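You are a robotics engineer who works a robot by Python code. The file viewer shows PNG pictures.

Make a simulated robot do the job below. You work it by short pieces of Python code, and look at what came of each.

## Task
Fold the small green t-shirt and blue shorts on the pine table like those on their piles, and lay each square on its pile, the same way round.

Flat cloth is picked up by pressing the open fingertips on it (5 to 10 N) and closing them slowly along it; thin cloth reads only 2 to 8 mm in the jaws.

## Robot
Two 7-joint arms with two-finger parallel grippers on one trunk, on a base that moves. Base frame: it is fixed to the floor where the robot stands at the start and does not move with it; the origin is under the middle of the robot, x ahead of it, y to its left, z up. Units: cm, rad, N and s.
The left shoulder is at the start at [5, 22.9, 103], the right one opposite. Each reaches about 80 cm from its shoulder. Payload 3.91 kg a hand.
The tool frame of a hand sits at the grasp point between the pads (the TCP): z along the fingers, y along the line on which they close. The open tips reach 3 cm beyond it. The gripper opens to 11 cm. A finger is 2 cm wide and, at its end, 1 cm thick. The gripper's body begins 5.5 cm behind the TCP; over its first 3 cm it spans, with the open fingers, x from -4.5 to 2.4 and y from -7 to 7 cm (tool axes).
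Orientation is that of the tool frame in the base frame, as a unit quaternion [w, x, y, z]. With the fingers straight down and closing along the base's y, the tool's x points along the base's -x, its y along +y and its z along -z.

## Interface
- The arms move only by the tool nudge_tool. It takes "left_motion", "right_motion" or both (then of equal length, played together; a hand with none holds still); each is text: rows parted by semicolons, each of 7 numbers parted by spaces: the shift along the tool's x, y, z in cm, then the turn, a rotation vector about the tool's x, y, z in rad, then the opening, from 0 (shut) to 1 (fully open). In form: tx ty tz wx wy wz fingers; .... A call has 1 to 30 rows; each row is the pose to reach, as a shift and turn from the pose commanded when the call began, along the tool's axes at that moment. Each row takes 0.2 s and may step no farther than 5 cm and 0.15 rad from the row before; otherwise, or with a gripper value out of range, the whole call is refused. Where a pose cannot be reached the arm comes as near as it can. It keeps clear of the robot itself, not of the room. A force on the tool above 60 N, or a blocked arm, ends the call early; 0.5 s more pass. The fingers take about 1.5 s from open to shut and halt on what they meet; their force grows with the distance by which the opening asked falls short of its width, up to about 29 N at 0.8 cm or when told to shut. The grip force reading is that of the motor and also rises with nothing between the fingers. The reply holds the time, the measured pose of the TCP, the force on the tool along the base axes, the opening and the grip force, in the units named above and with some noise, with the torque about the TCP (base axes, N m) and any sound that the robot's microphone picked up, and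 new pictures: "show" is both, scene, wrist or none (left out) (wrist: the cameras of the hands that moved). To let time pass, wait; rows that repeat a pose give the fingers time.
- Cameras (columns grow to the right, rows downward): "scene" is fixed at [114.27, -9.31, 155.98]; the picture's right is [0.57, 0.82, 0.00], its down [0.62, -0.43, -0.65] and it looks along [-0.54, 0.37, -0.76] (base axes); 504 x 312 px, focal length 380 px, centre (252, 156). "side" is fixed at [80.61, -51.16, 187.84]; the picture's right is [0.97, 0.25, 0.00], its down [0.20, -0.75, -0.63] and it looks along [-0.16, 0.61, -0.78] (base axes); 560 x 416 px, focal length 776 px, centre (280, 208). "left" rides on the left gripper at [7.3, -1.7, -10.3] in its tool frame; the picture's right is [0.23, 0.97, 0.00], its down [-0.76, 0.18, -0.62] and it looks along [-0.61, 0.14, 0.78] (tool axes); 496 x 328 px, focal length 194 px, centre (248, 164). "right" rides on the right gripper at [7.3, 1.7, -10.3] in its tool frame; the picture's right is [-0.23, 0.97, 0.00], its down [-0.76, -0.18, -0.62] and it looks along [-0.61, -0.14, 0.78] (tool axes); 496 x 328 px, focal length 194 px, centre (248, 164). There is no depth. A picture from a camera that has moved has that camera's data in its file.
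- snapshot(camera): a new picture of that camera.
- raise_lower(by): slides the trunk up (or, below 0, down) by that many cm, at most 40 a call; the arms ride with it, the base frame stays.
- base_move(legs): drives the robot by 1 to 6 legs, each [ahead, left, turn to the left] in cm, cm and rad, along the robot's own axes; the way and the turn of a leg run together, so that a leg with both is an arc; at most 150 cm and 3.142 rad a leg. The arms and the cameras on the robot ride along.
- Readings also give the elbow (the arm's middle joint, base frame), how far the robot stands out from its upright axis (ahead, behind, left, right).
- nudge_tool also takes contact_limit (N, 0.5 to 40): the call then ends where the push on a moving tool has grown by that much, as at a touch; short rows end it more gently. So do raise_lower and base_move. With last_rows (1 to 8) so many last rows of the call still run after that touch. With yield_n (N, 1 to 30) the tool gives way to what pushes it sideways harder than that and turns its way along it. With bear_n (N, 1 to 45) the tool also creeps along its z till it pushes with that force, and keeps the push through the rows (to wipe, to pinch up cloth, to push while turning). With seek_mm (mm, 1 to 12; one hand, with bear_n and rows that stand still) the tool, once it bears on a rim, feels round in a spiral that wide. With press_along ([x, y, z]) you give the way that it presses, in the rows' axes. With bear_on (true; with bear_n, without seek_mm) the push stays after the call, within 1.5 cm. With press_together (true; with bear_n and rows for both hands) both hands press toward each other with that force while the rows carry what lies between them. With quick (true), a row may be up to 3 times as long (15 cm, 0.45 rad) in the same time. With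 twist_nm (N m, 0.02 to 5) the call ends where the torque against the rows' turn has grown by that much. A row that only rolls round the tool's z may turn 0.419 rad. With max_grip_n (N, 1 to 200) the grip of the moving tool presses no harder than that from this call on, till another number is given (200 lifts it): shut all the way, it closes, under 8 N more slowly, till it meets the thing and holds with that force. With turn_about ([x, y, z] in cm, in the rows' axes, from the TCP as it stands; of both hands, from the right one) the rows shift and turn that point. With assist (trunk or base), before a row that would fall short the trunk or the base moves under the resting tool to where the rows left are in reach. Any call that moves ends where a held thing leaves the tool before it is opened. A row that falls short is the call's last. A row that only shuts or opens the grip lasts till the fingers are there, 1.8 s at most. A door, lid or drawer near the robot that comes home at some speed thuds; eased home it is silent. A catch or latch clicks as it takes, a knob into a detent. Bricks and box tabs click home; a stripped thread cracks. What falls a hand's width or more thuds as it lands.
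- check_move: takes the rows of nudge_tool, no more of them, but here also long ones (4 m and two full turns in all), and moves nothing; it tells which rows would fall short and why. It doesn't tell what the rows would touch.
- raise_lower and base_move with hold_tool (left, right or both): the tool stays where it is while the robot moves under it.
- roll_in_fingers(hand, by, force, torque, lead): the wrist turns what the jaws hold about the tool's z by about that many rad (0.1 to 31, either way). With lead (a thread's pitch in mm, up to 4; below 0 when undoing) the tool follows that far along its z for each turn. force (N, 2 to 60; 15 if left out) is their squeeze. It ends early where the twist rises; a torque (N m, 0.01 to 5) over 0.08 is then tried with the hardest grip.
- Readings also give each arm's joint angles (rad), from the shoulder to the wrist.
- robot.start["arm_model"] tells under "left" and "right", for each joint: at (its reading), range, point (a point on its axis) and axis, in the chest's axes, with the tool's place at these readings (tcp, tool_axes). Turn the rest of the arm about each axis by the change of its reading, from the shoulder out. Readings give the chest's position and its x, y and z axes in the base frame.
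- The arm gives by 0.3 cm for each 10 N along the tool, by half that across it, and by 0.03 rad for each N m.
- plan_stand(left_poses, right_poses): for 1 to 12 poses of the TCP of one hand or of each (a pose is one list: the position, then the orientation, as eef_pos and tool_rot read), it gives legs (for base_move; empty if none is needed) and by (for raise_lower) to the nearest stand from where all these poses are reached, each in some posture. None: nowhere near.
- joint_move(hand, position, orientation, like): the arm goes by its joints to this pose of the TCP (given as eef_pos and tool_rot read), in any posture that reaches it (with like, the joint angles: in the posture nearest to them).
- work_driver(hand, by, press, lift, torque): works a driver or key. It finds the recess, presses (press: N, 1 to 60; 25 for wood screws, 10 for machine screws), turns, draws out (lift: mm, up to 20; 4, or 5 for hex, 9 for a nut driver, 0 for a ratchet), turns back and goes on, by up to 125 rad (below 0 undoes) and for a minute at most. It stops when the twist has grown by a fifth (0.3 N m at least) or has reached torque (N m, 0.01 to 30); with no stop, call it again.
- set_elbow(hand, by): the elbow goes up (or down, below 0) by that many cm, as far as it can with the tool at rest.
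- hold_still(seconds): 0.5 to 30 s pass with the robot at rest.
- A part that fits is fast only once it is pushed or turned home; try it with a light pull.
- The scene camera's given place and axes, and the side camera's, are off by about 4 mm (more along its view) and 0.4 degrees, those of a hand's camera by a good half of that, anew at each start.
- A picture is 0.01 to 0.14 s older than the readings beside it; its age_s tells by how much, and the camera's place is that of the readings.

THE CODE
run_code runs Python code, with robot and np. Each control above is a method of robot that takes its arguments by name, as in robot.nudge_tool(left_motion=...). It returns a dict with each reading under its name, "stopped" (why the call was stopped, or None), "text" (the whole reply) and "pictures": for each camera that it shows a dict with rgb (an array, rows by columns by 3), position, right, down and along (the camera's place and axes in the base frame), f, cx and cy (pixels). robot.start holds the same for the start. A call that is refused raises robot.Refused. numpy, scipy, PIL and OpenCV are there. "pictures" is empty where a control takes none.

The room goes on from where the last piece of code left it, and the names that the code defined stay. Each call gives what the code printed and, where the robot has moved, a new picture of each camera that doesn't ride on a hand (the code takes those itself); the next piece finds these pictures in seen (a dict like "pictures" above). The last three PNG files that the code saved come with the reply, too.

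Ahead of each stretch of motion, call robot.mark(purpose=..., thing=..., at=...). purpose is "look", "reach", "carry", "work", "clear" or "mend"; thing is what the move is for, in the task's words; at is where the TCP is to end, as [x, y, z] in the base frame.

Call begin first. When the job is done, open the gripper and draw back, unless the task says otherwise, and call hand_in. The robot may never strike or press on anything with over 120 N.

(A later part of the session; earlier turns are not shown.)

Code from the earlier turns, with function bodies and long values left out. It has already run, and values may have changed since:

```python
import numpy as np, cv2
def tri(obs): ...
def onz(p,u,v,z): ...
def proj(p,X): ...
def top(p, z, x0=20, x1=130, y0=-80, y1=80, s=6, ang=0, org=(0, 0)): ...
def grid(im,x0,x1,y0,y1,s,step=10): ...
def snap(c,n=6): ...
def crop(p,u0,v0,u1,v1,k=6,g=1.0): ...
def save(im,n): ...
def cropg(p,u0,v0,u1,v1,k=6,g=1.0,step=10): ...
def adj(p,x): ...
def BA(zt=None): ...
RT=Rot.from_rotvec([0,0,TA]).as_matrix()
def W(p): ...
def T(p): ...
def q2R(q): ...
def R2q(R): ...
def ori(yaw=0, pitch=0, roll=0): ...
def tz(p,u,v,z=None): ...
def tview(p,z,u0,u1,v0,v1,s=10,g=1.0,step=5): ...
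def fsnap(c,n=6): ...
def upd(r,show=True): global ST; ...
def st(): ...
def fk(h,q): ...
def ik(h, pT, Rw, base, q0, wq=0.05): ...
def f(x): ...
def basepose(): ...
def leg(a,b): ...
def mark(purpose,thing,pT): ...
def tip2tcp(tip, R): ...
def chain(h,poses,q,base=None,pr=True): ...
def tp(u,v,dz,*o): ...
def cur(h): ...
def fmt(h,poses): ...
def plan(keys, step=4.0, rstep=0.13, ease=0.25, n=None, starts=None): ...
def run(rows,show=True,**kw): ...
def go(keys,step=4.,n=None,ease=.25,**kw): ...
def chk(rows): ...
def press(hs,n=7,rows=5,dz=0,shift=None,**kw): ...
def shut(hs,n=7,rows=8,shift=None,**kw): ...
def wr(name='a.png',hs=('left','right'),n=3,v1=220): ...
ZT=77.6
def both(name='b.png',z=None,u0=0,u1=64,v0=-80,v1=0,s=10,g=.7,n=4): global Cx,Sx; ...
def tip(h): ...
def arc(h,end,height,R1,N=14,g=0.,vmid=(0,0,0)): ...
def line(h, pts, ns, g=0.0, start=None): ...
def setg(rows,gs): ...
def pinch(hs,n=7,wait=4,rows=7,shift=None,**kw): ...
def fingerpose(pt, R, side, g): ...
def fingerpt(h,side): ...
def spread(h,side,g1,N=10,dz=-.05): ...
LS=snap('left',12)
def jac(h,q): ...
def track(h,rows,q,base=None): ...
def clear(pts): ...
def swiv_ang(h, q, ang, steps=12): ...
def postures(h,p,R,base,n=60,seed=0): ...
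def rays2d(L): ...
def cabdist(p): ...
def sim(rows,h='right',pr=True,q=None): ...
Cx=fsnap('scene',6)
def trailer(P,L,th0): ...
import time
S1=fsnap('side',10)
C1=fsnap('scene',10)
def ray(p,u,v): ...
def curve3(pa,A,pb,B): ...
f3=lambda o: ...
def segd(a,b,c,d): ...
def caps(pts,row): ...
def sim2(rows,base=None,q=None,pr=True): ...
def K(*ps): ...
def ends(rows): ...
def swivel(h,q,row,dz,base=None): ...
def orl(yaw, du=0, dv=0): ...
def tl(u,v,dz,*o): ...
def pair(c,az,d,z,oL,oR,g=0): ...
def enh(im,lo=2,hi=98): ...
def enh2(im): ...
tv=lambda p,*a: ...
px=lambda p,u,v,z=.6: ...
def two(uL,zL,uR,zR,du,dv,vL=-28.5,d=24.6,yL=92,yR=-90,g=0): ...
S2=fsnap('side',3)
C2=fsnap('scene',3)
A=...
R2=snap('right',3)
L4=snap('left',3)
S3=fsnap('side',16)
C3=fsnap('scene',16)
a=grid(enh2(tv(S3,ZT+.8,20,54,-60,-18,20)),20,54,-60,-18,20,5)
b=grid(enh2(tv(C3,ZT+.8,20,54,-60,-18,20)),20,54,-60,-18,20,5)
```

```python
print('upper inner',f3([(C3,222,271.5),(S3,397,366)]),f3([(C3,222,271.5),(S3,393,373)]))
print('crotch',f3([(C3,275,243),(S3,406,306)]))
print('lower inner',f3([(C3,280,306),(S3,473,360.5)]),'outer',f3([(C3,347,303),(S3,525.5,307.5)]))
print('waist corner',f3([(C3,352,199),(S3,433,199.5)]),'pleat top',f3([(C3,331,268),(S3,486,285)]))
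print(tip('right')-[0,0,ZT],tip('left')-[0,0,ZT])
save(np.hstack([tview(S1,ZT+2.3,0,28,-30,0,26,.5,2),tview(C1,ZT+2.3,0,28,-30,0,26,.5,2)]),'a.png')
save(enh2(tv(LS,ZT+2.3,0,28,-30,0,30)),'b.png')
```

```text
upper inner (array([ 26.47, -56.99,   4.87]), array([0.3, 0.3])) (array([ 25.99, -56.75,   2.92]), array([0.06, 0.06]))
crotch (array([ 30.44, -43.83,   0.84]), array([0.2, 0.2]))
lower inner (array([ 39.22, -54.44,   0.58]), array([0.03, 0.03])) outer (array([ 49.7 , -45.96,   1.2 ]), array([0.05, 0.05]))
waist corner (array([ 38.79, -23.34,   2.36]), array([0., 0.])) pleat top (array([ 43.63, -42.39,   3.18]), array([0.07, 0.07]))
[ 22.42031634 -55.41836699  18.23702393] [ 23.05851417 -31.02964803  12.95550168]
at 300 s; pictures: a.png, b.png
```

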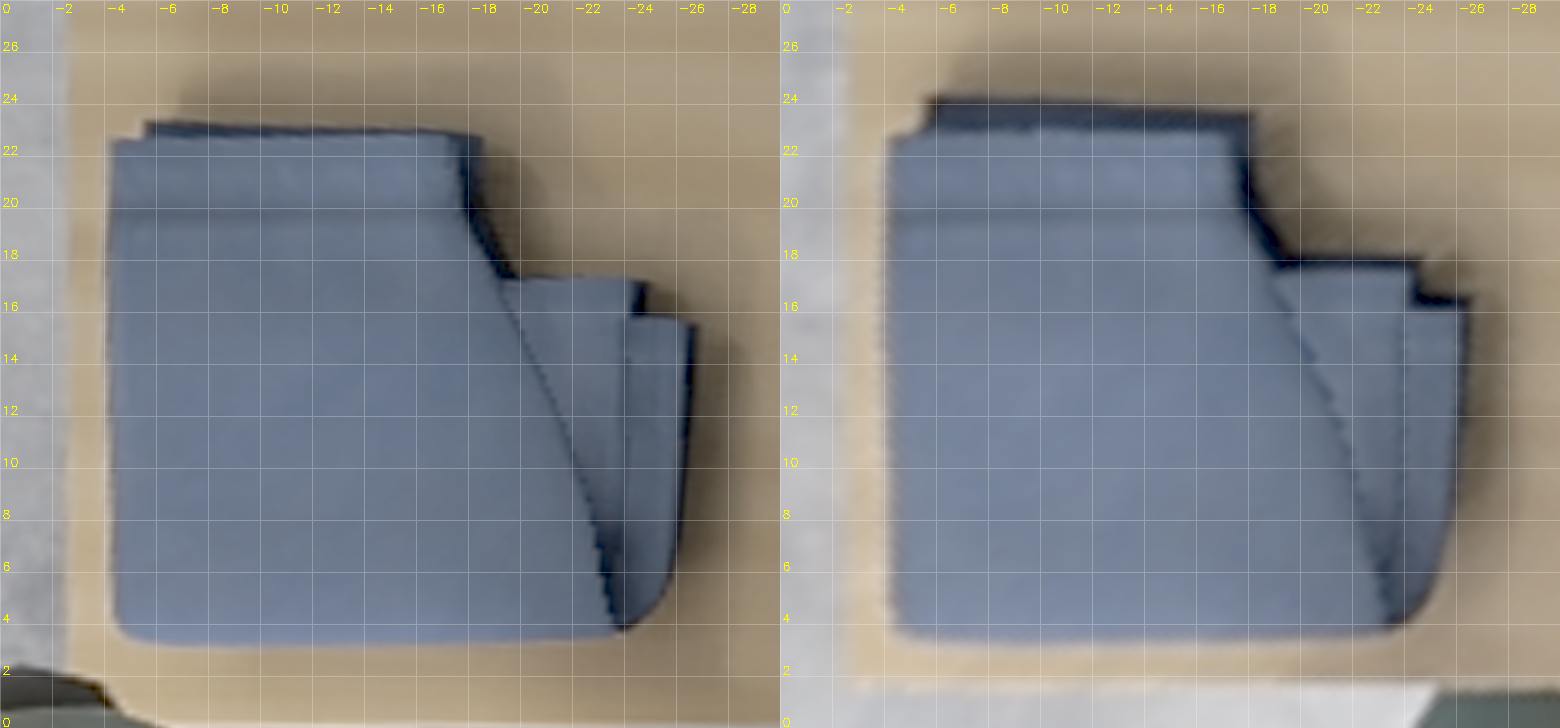

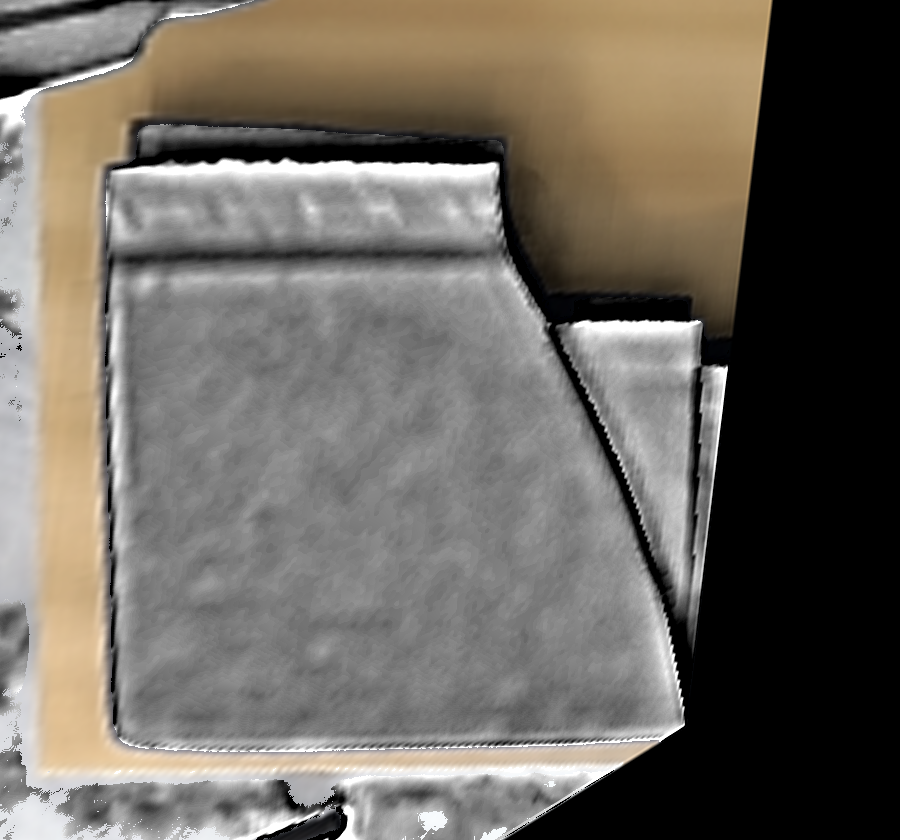

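```python
for c in [(321.7,297.7),(386.7,290.7),(360,296)]:
    print(c,f3([(S2,510,316.7),(C2,*c)]))
save(np.hstack([cropg(S2,440,150,560,330,5,.45,20),cropg(C2,290,130,430,310,5,.45,20)]),'a.png')
for z in(2,6,10,14):print(z,[(T(tz(C2,*c,ZT+z))[:2]).round(1) for c in[(321.7,297.7),(386.7,290.7)]],T(tz(S2,510,316.7,ZT+z))[:2].round(1),T(tz(S2,462,255,ZT+z))[:2].round(1))
```

```text
(321.7, 297.7) (array([ 45.37, -49.59,   4.85]), array([0., 0.]))
(386.7, 290.7) (array([ 56.43, -29.39, -23.56]), array([3.54, 3.54]))
(360, 296) (array([ 51.42, -38.66, -11.35]), array([1.54, 1.54]))
2 [array([-27. , -95.4]), array([-14.7, -89.7])] [-25.6 -95.4] [-26.4 -81.9]
6 [array([-27.2, -97.1]), array([-15.6, -91.6])] [-27.8 -97. ] [-28.5 -84.1]
10 [array([-27.5, -98.7]), array([-16.5, -93.6])] [-29.9 -98.7] [-30.7 -86.3]
14 [array([ -27.7, -100.4]), array([-17.4, -95.6])] [ -32.1 -100.4] [-32.8 -88.4]
at 300 s; pictures: a.png
```

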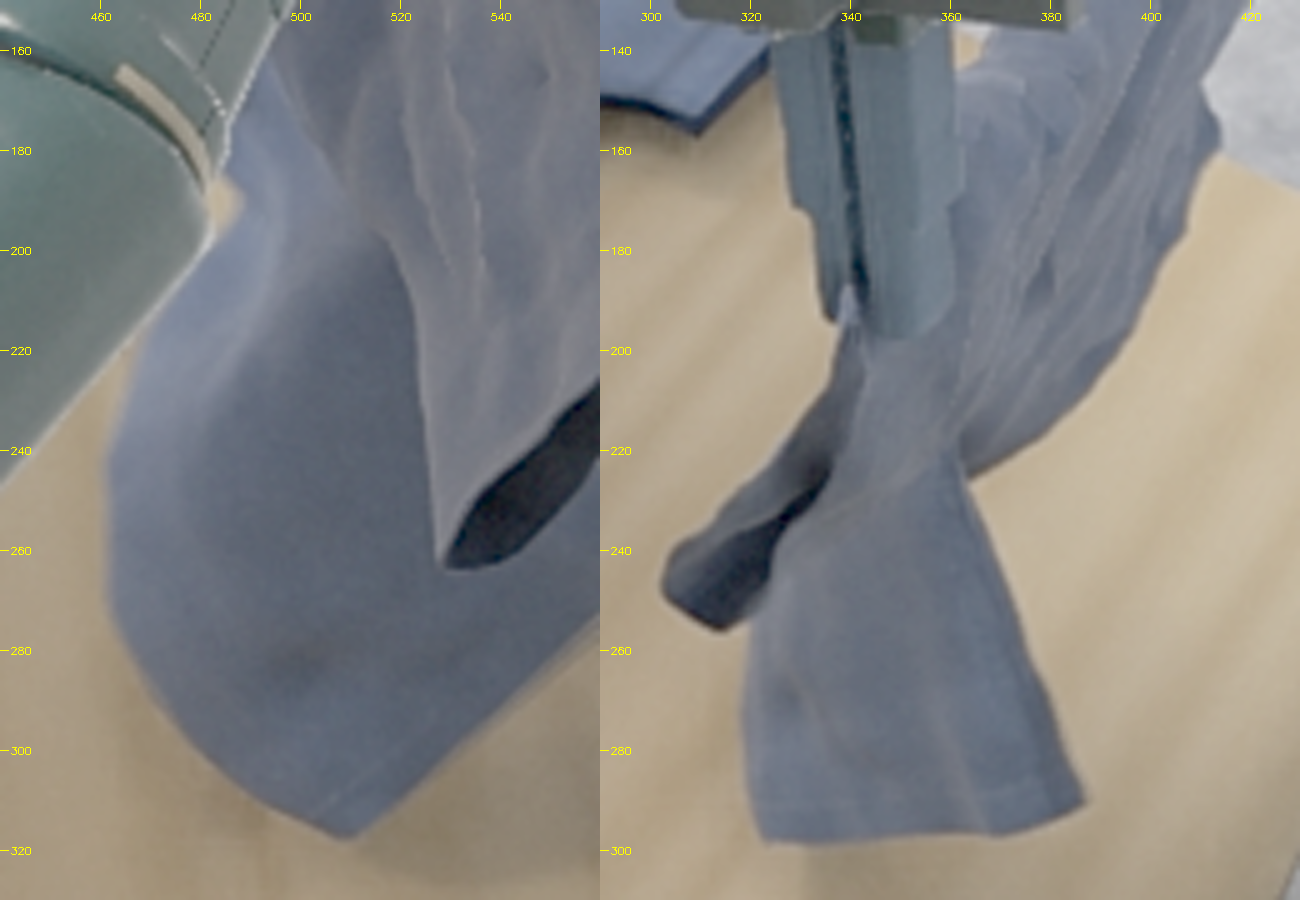

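```python
A=plan(K(two(23,26,22.7,31,8,-12,-32.5,25),two(17,38,17,42.5,5,-10,-34,25)),step=2.5)
sim2(A);mark('mend','blue shorts',A['right'][-1][0])
r=run(A);time.sleep(2.5)
```

```text
l err 0.0 min [ 1.77  0.39 -2.02  2.02 -1.77  0.97  0.06] max [ 2.2   0.44 -1.57  2.1  -1.04  1.36  0.18] end [ 2.2   0.39 -1.57  2.02 -1.04  1.36  0.1 ] elb [ 15.  -0. 137.] 
r err 0.6 min [ 1.65  0.94 -1.72  2.16 -1.78  1.65 -0.35] max [ 2.22  1.02 -1.41  2.3  -1.04  2.01 -0.21] end [ 2.22  1.02 -1.46  2.16 -1.04  2.01 -0.35] elb [  6. -81. 131.] cab 13
  arm gap 5.7 row 0 / 13
left tcp [ 16.68 -33.42 118.56] F [0.4, -0.6, -0.5] w 0.3 g 3.4 elb [ 14.9  -0.  136.9] q [ 2.19  0.4  -1.56  2.03 -1.04  1.37  0.09]
right tcp [ 16.8  -58.18 123.04] F [-0.1, 0.9, -1.6] w 0.26 g 12.4 elb [  2.7 -81.1 134. ] q [ 2.48  1.01 -1.78  2.15 -1.    1.91 -0.44]
base [-13.8 -33. ] 0.1 chest z 119.84 out [36.0, 30.0, 38.0, 54.0] t 303.3
 err left [-0.06  0.06  0.02] 0.004 rows 13
 err right [ 0.06 -0.11 -0.  ] 0.006 rows 13
["left joints allow a turn about the tool's z of: [3.316, -3.665]", "right joints allow a turn about the tool's z of: [3.491, -2.618]", 'stops so far: 1']
at 303 s; pictures: scene, side
```

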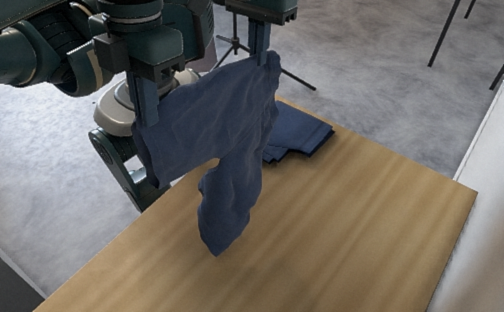

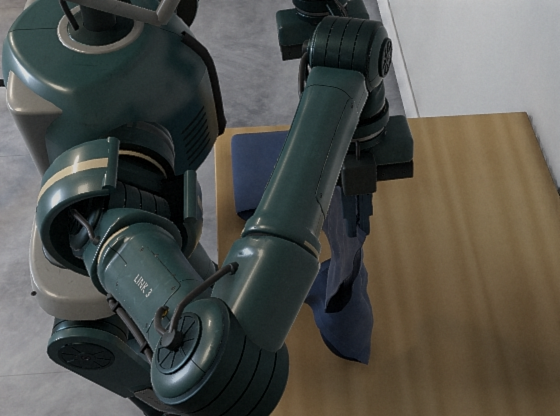

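```python
S2=fsnap('side',3);C2=fsnap('scene',3);R2=snap('right',3);L4=snap('left',3)
save(np.hstack([cropg(S2,240,104,520,416,3,.5,20),cropg(C2,90,0,370,312,3,.5,20)]),'a.png')
save(np.vstack([crop(R2,0,0,496,220,2.4,.6),crop(L4,0,0,496,220,2.4,.6)]),'b.png')
```

```text
at 308 s; pictures: a.png, b.png
```

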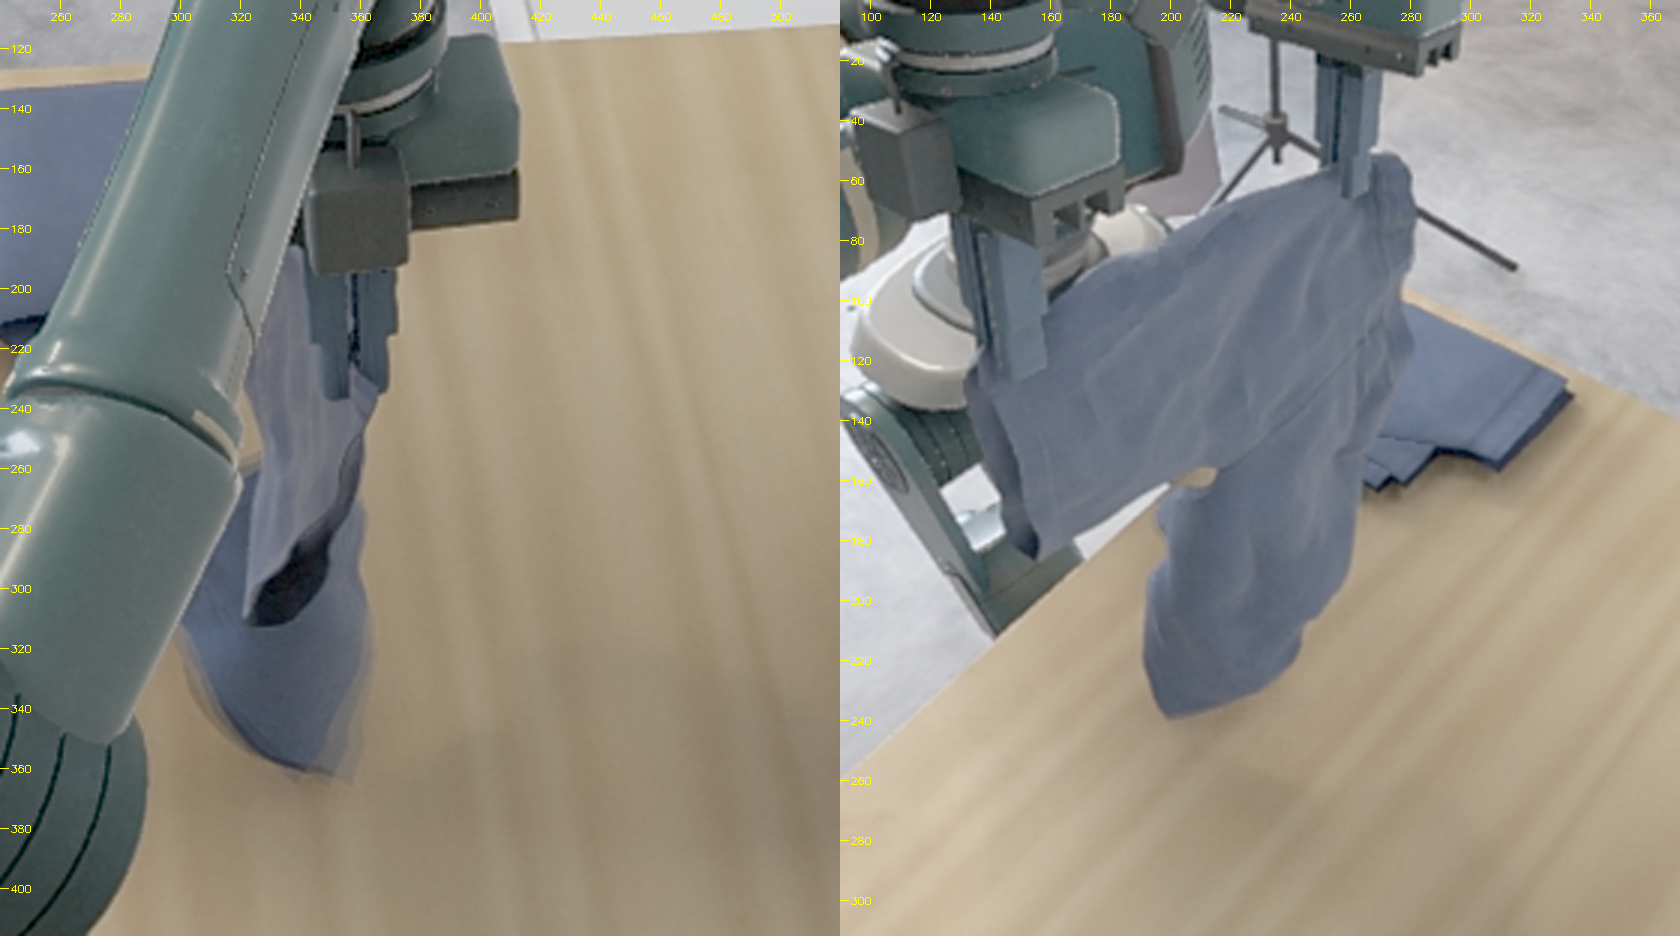

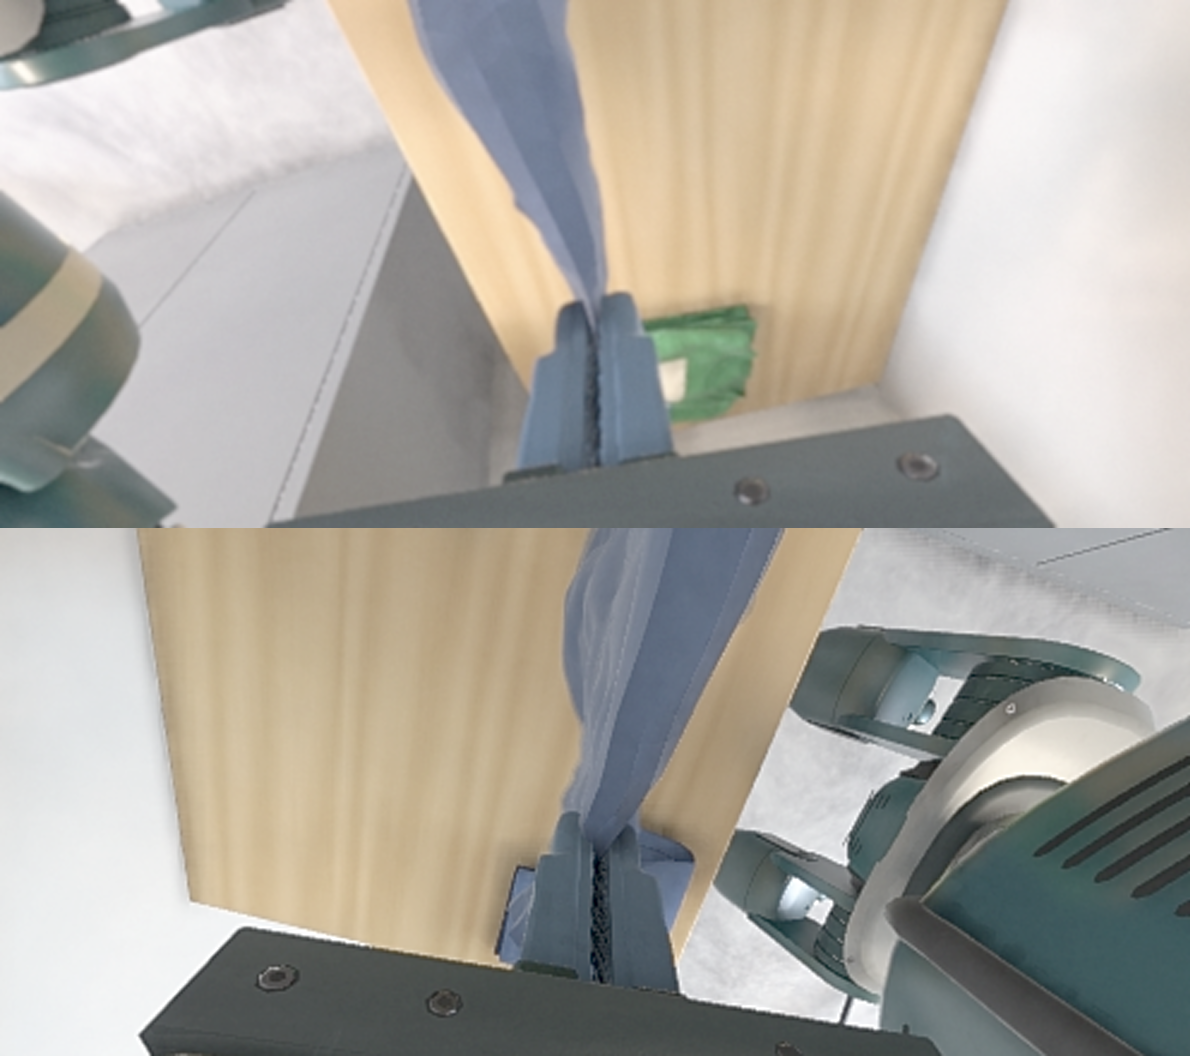

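```python
for i in range(3):a=snap('side',1);time.sleep(.7)
S2=fsnap('side',2);C2=fsnap('scene',2)
save(np.hstack([cropg(S2,285,230,385,380,7,.45,10),cropg(C2,180,110,290,260,7,.45,10)]),'a.png')
```

```text
at 310 s; pictures: a.png
```

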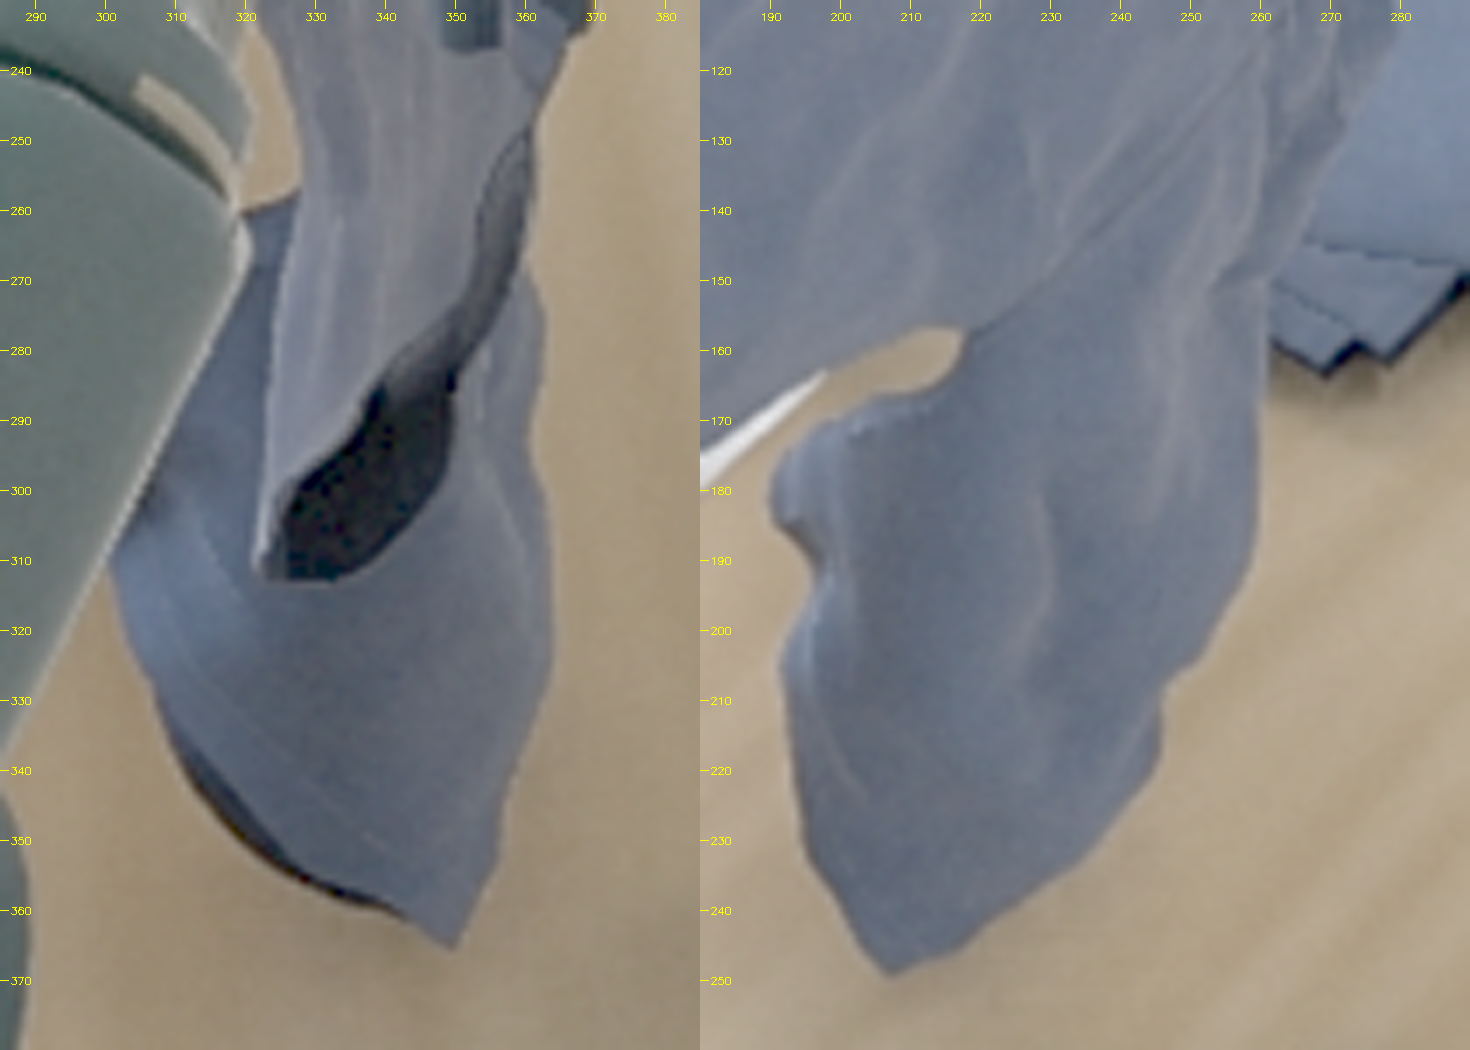

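```python
print(f3([(S2,349.5,365),(C2,207,249)]))
A1=plan(K(two(31,39,31,43.5,12,-11,-32,25),two(47,38.5,47,43,25,-11,-30.5,25)),step=2.6,ease=.3)
A2=plan(K(two(43,34.5,43,39.3,22,-11,-30.3,25),two(34,27.5,34,32.5,15,-12,-30,25),two(19.5,13,19,18.2,6,-12,-30,25)),step=2.3,starts=ends(A1),ease=.15)
A={h:A1[h]+A2[h] for h in A1};print(len(A1['left']),len(A2['left']))
sim2(A);mark('work','blue shorts',A['right'][-1][0])
r=run(A1,show=False);r=run(A2);time.sleep(1)
R2=snap('right',3);L4=snap('left',3)
both('a.png',ZT+.5,0,60,-75,-15,13,.55)
save(np.vstack([crop(R2,0,0,496,220,2.4,.6),crop(L4,0,0,496,220,2.4,.6)]),'b.png')
save(crop(Cx,150,110,380,312,5,.55),'c.png')
```

```text
(array([ 19.72, -54.51,   2.05]), array([0.04, 0.04]))
14 18
l err 0.0 min [ 1.72  0.28 -2.    1.25 -1.84  1.01 -0.56] max [ 2.19  0.51 -1.57  2.2  -1.06  1.4   0.26] end [ 1.72  0.47 -2.    2.2  -1.84  1.01  0.26] elb [ 19.   2. 123.] 
r err 0.0 min [ 1.96  0.52 -2.1   1.3  -1.68  1.43 -0.85] max [ 2.48  1.   -1.78  2.38 -1.02  1.9  -0.07] end [ 1.96  0.84 -2.1   2.38 -1.68  1.43 -0.07] elb [ 12. -78. 127.] cab 12
  arm gap 5.7 row 8 / 32
left tcp [ 19.09 -29.41  93.6 ] F [0.3, -0.4, 0.1] w 0.3 g 3.6 elb [ 19.2   2.5 123. ] q [ 1.7   0.48 -2.    2.2  -1.85  1.01  0.25]
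right tcp [ 18.67 -53.79  98.71] F [0.2, 0.6, -1.3] w 0.26 g 13.0 elb [ 11.9 -77.8 127.5] q [ 1.96  0.84 -2.11  2.38 -1.68  1.42 -0.07]
base [-13.8 -33. ] 0.1 chest z 119.99 out [39.0, 30.0, 42.0, 52.0] t 317.9
 err left [-0.09 -0.04  0.08] 0.006 rows 18
 err right [-0.02  0.03 -0.01] 0.005 rows 18
["left joints allow a turn about the tool's z of: [3.316, -3.316]", "right joints allow a turn about the tool's z of: [2.967, -2.967]", 'stops so far: 1']
at 318 s; pictures: scene, side, a.png, b.png, c.png
```

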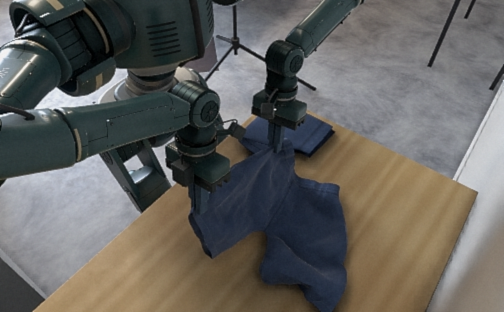

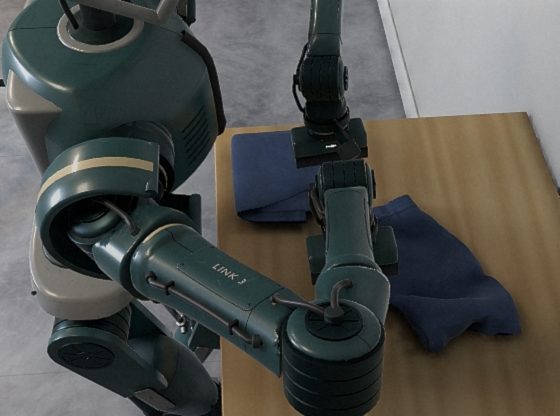

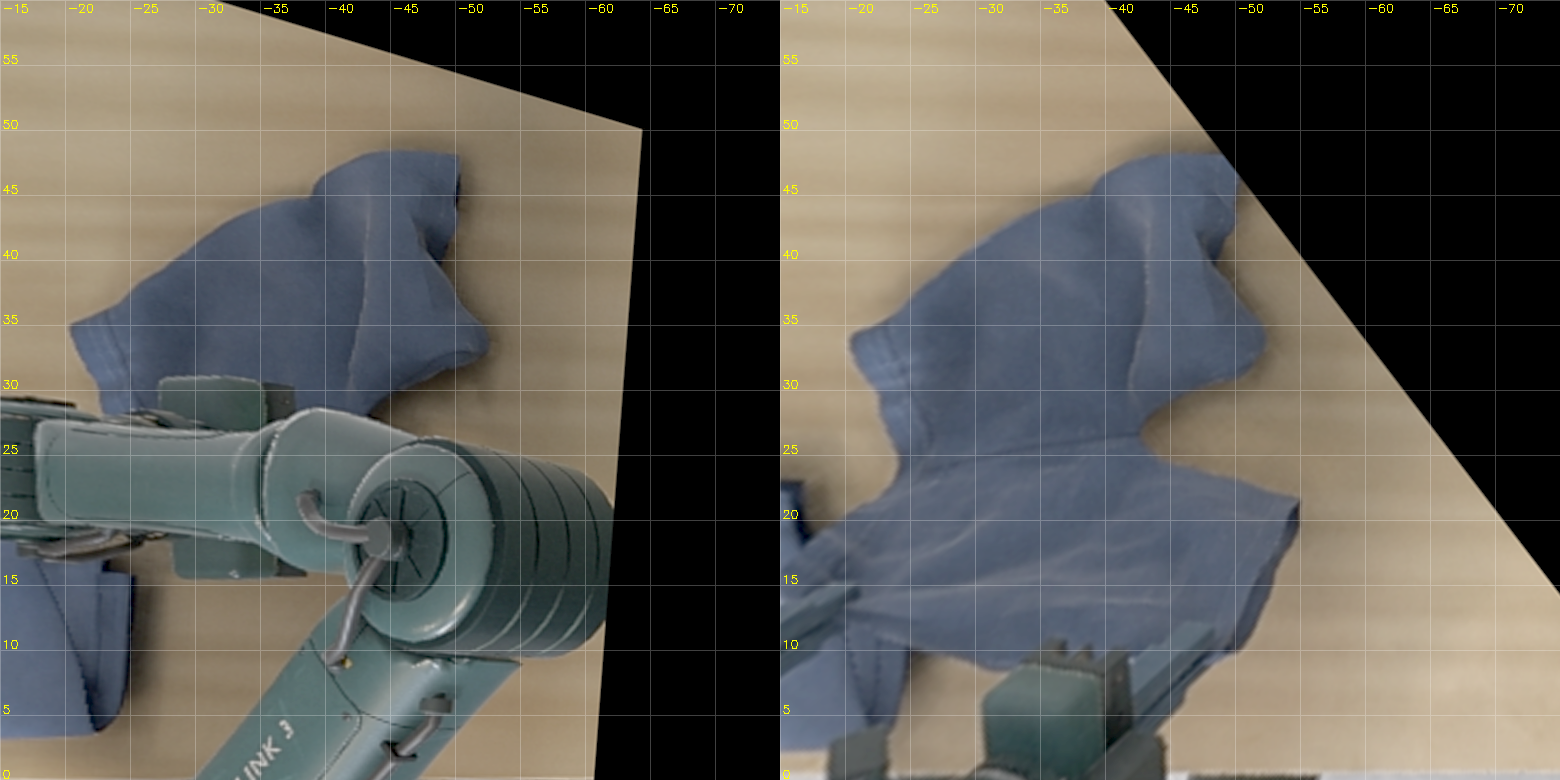

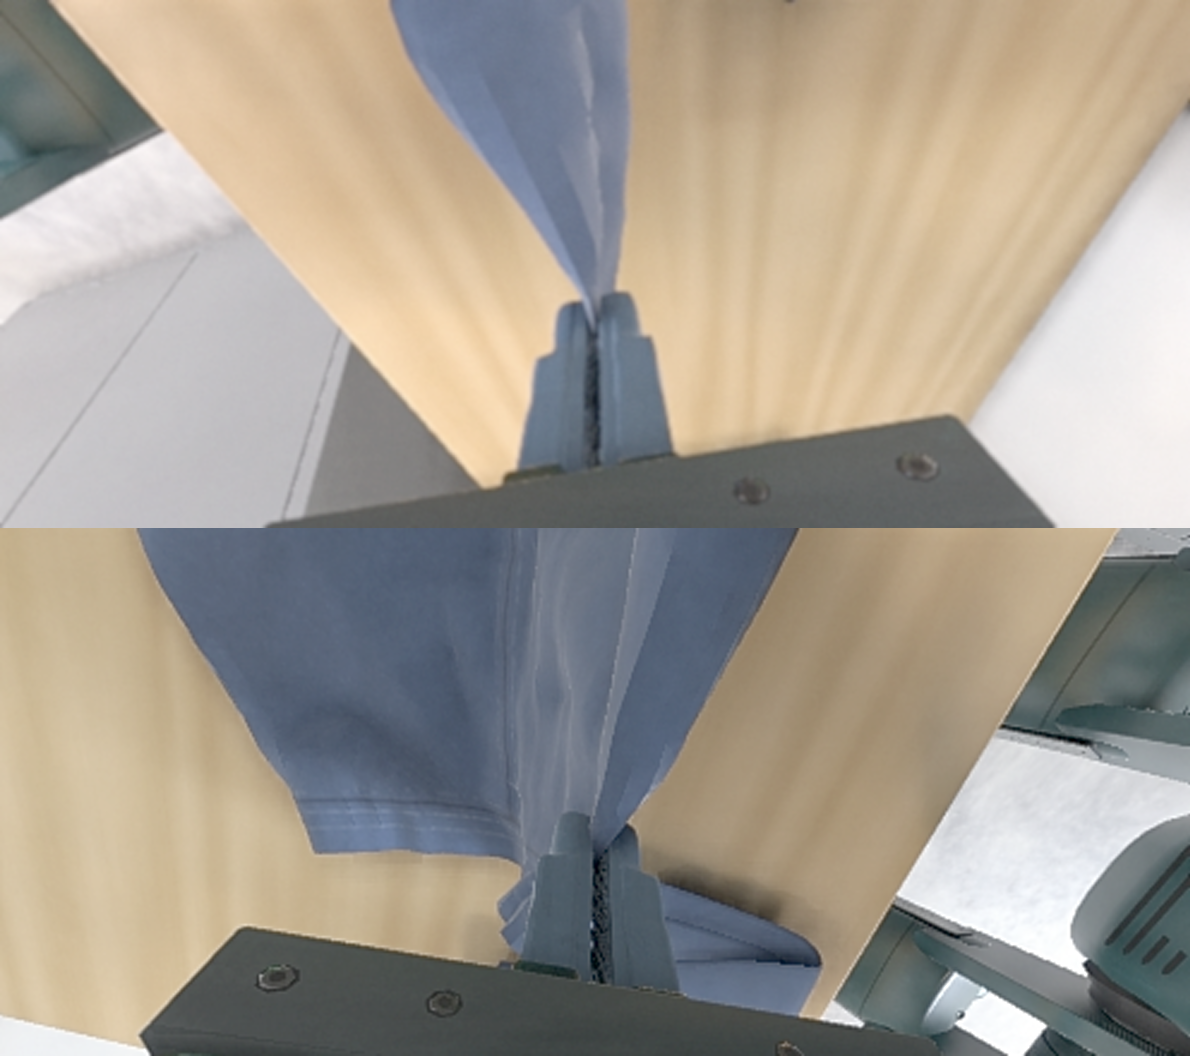

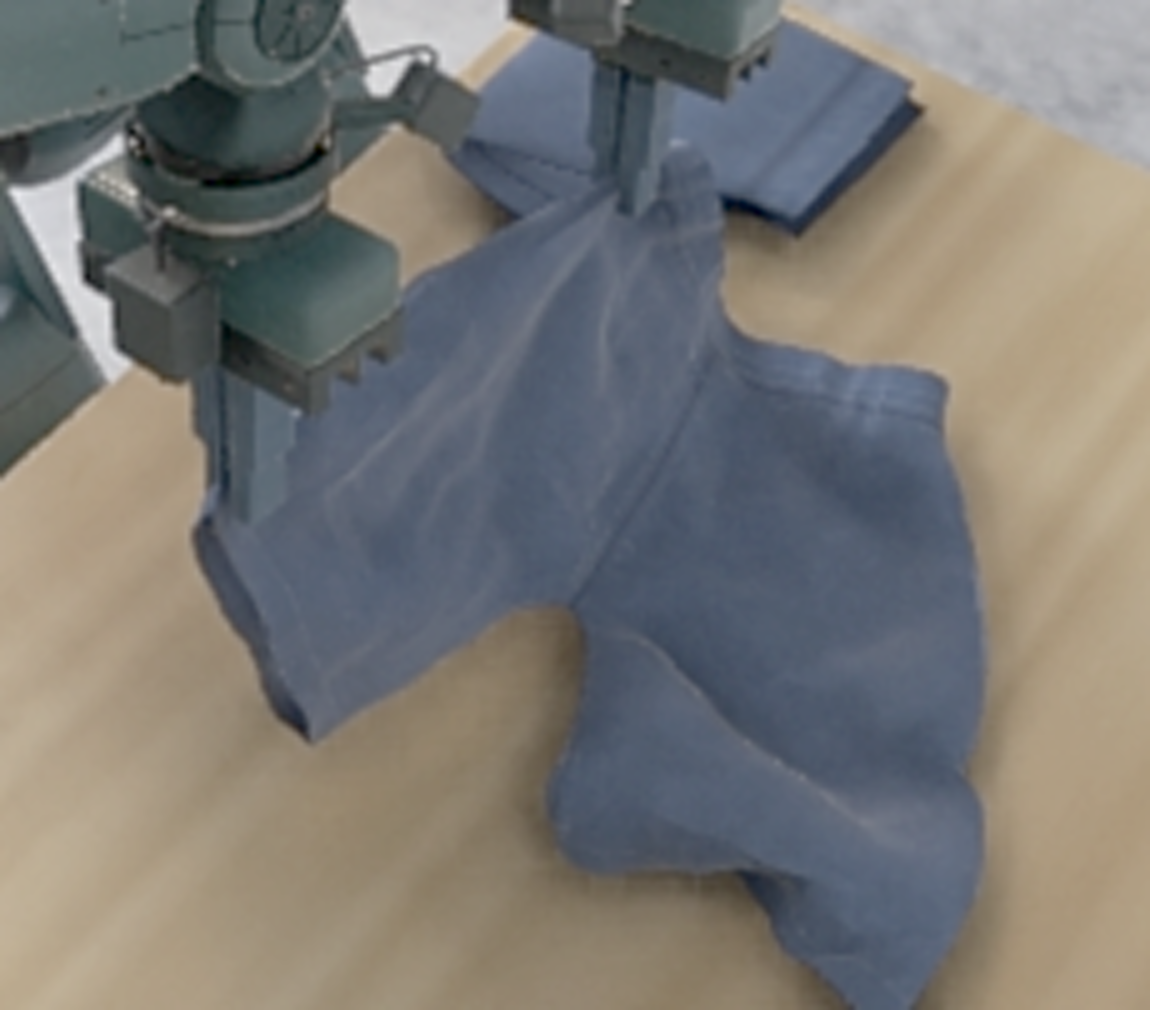

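```python
A=plan(K(two(21.5,12.3,21,17.3,7,-6,-22,25),two(24,12,23.5,17,8,-6,-14,25)),step=2.5)
sim2(A);mark('work','blue shorts',A['right'][-1][0])
r=run(A);time.sleep(1)
both('a.png',ZT+.5,0,60,-65,-5,13,.55)
save(crop(Cx,190,90,420,292,5,.55),'c.png')
```

```text
l err 0.0 min [ 1.71  0.5  -2.19  2.21 -1.85  1.01 -0.22] max [ 1.82  0.92 -2.01  2.23 -1.82  1.05  0.24] end [ 1.82  0.92 -2.19  2.21 -1.82  1.01 -0.22] elb [ 11.  14. 124.] 
r err 0.0 min [ 1.82  0.34 -2.1   2.04 -1.68  1.32 -0.05] max [ 1.95  0.81 -1.95  2.37 -1.62  1.4   0.11] end [ 1.82  0.34 -1.95  2.04 -1.62  1.33  0.11] elb [ 20. -64. 127.] cab 18
  arm gap 5.8 row 0 / 8
left tcp [ 23.64 -13.74  92.57] F [0.3, -0.5, -0.2] w 0.3 g 3.8 elb [ 10.6  13.4 124. ] q [ 1.84  0.92 -2.2   2.2  -1.8   1.   -0.23]
right tcp [ 23.14 -38.16  97.56] F [0.0, 0.3, -1.2] w 0.26 g 12.8 elb [ 20.2 -64.3 127. ] q [ 1.84  0.33 -1.96  2.03 -1.6   1.31  0.1 ]
base [-13.8 -33. ] 0.1 chest z 119.67 out [42.0, 30.0, 54.0, 37.0] t 320.4
 err left [ 0.05 -0.06  0.02] 0.003 rows 8
 err right [0.06 0.02 0.01] 0.005 rows 8
["left joints allow a turn about the tool's z of: [2.793, -3.316]", "right joints allow a turn about the tool's z of: [2.793, -2.967]", 'stops so far: 1']
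at 321 s; pictures: scene, side, a.png, c.png
```

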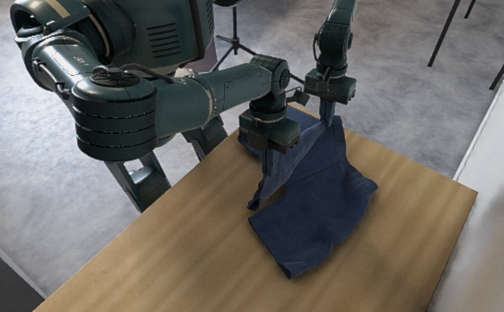

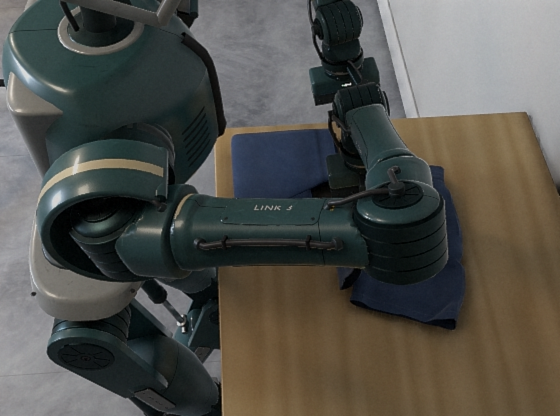

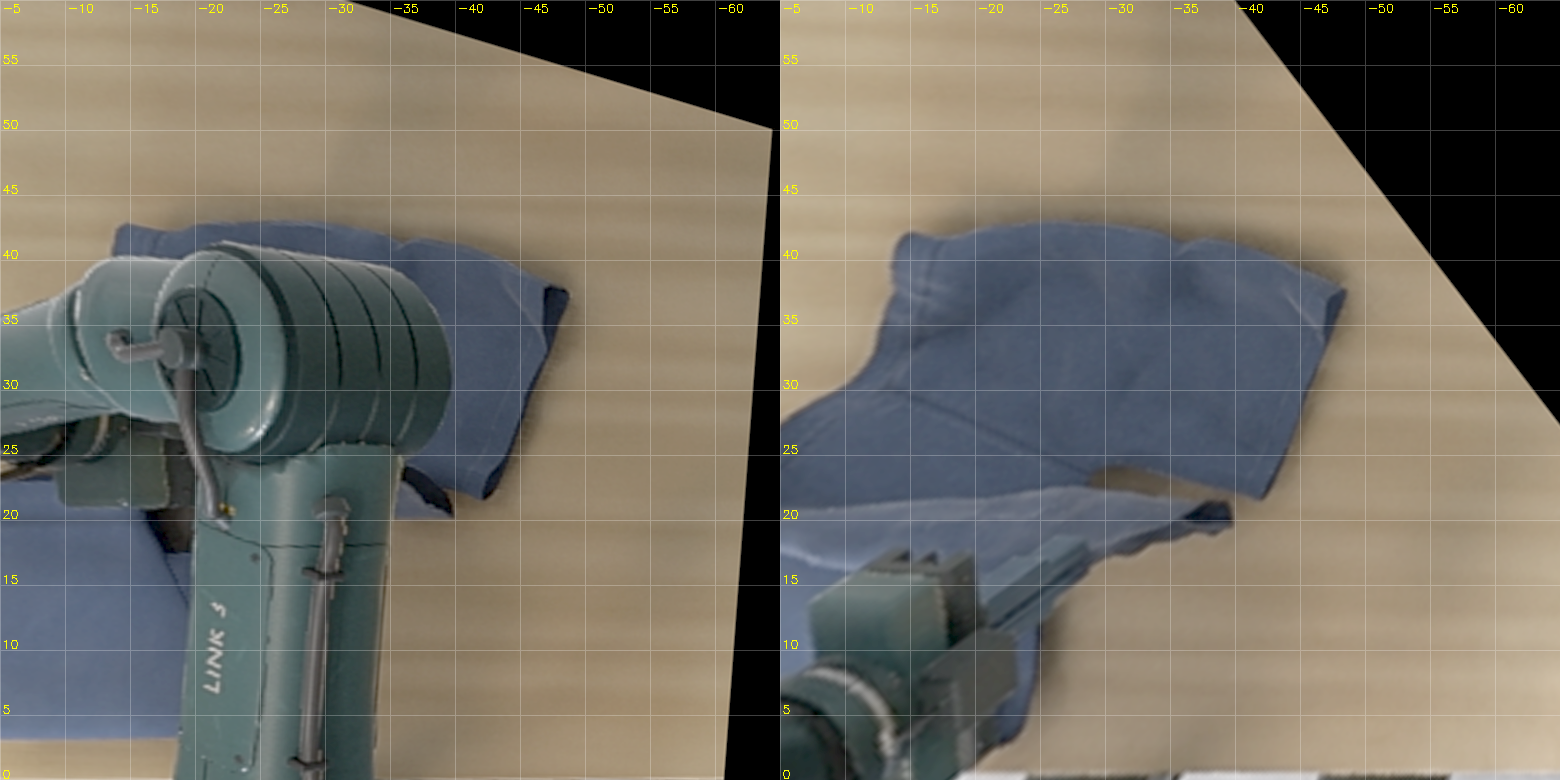

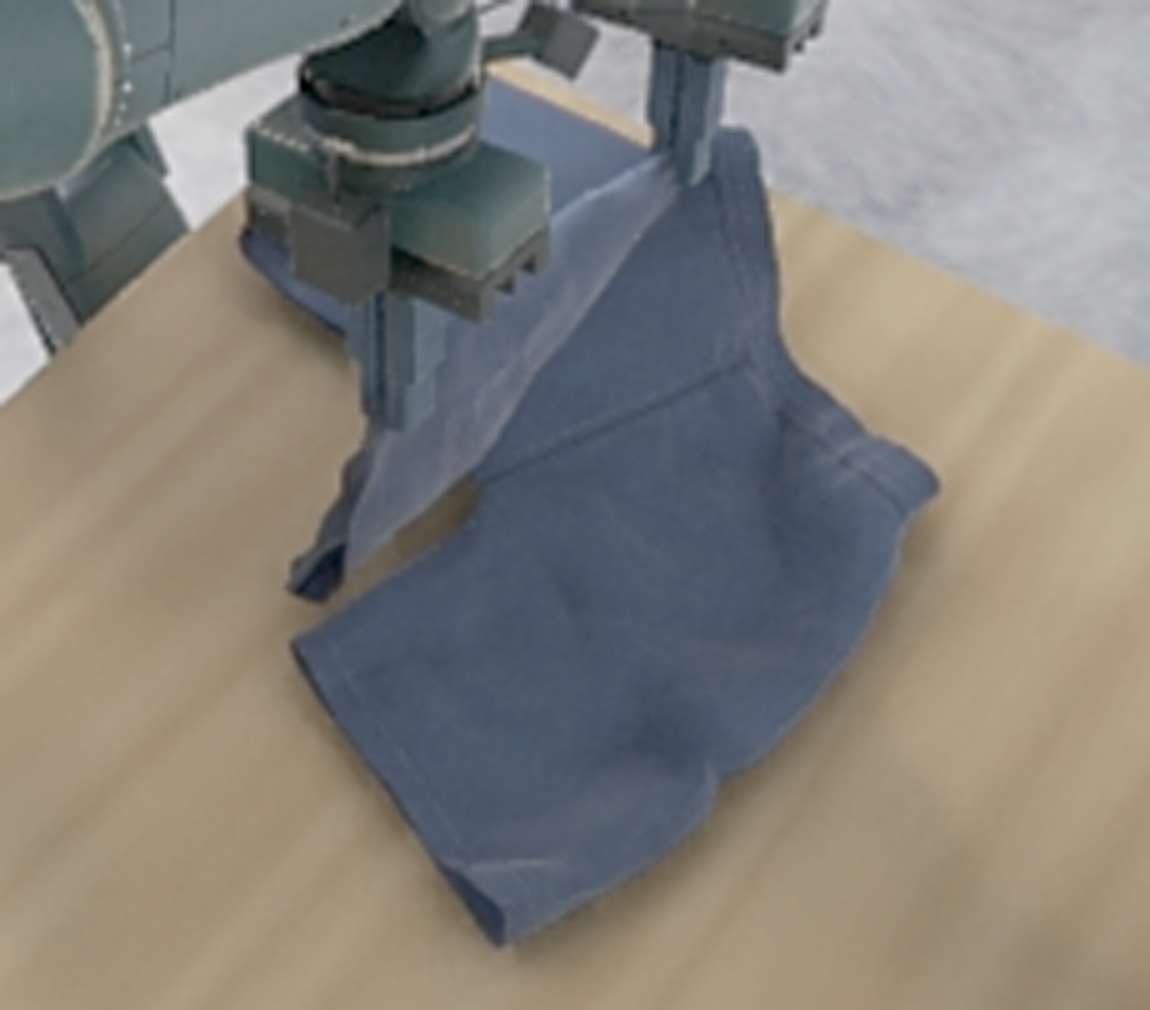

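```python
o_=np.array([23.6,-29.]);ea=np.array([-.365,-.931]);eb=np.array([.931,-.365])
def ab(a,b,z,*o): p=o_+a*ea+b*eb;return (*tl(p[0],p[1],z,*o),0)
A=plan({'left':[ab(-14.9,2,11,88,2,-4),ab(-15.4,8,6.5,89,-5,-2),ab(-15.5,13,1.9,90,-10,0)],
        'right':[ab(9.2,7,13.8,-98,2,-4),ab(9.7,13,8,-105,-8,0),ab(9.8,18.9,2,-110,-15,4)]},step=1.8)
print([round(float(np.linalg.norm((a[0]+3*(RT.T@a[1][:,2]))-(b[0]+3*(RT.T@b[1][:,2])))),1) for a,b in zip(A['left'],A['right'])])
sim2(A);mark('work','blue shorts',A['right'][-1][0])
r=run(A);time.sleep(1)
R2=snap('right',3);L4=snap('left',3)
both('a.png',ZT+.8,10,55,-55,-5,16,.55)
save(np.vstack([crop(R2,0,0,496,220,2.4,.6),crop(L4,0,0,496,220,2.4,.6)]),'b.png')
save(crop(Cx,210,110,420,302,5,.55),'c.png')
```

```text
[24.9, 24.8, 24.7, 24.7, 24.7, 24.8, 25.0, 25.2, 25.4, 25.6, 25.7, 25.8, 25.9, 25.9, 25.9, 26.0, 26.0]
l err 0.0 min [ 1.41  0.19 -2.2   0.79 -1.78  1.   -1.03] max [ 1.84  0.89 -2.04  2.18 -1.22  1.26 -0.24] end [ 1.41  0.19 -2.04  0.79 -1.22  1.26 -1.03] elb [ 21.  -6. 114.] 
r err 0.0 min [ 1.38  0.27 -1.99  0.94 -1.59  1.23 -0.61] max [ 1.84  0.41 -1.93  2.02 -1.25  1.31  0.09] end [ 1.38  0.27 -1.93  0.94 -1.25  1.3  -0.61] elb [ 21. -62. 113.] cab 21
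  arm gap 5.4 row 4 / 17
left tcp [ 41.8  -19.35  82.38] F [0.1, -1.6, 0.5] w 0.3 g 3.3 elb [ 21.2  -6.3 113.7] q [ 1.4   0.18 -2.02  0.77 -1.24  1.27 -1.04]
right tcp [ 38.38 -45.24  82.58] F [-0.4, 1.7, -1.2] w 0.26 g 12.5 elb [ 20.8 -62.5 113.2] q [ 1.37  0.27 -1.91  0.94 -1.27  1.31 -0.61]
base [-13.8 -33. ] 0.1 chest z 119.82 out [64.0, 30.0, 34.0, 37.0] t 325.0
 err left [-0.08 -0.04 -0.07] 0.005 rows 17
 err right [-0.01 -0.01  0.09] 0.007 rows 17
["left joints allow a turn about the tool's z of: [1.92, -4.189]", "right joints allow a turn about the tool's z of: [3.665, -2.269]", 'stops so far: 1']
at 325 s; pictures: scene, side, a.png, b.png, c.png
```

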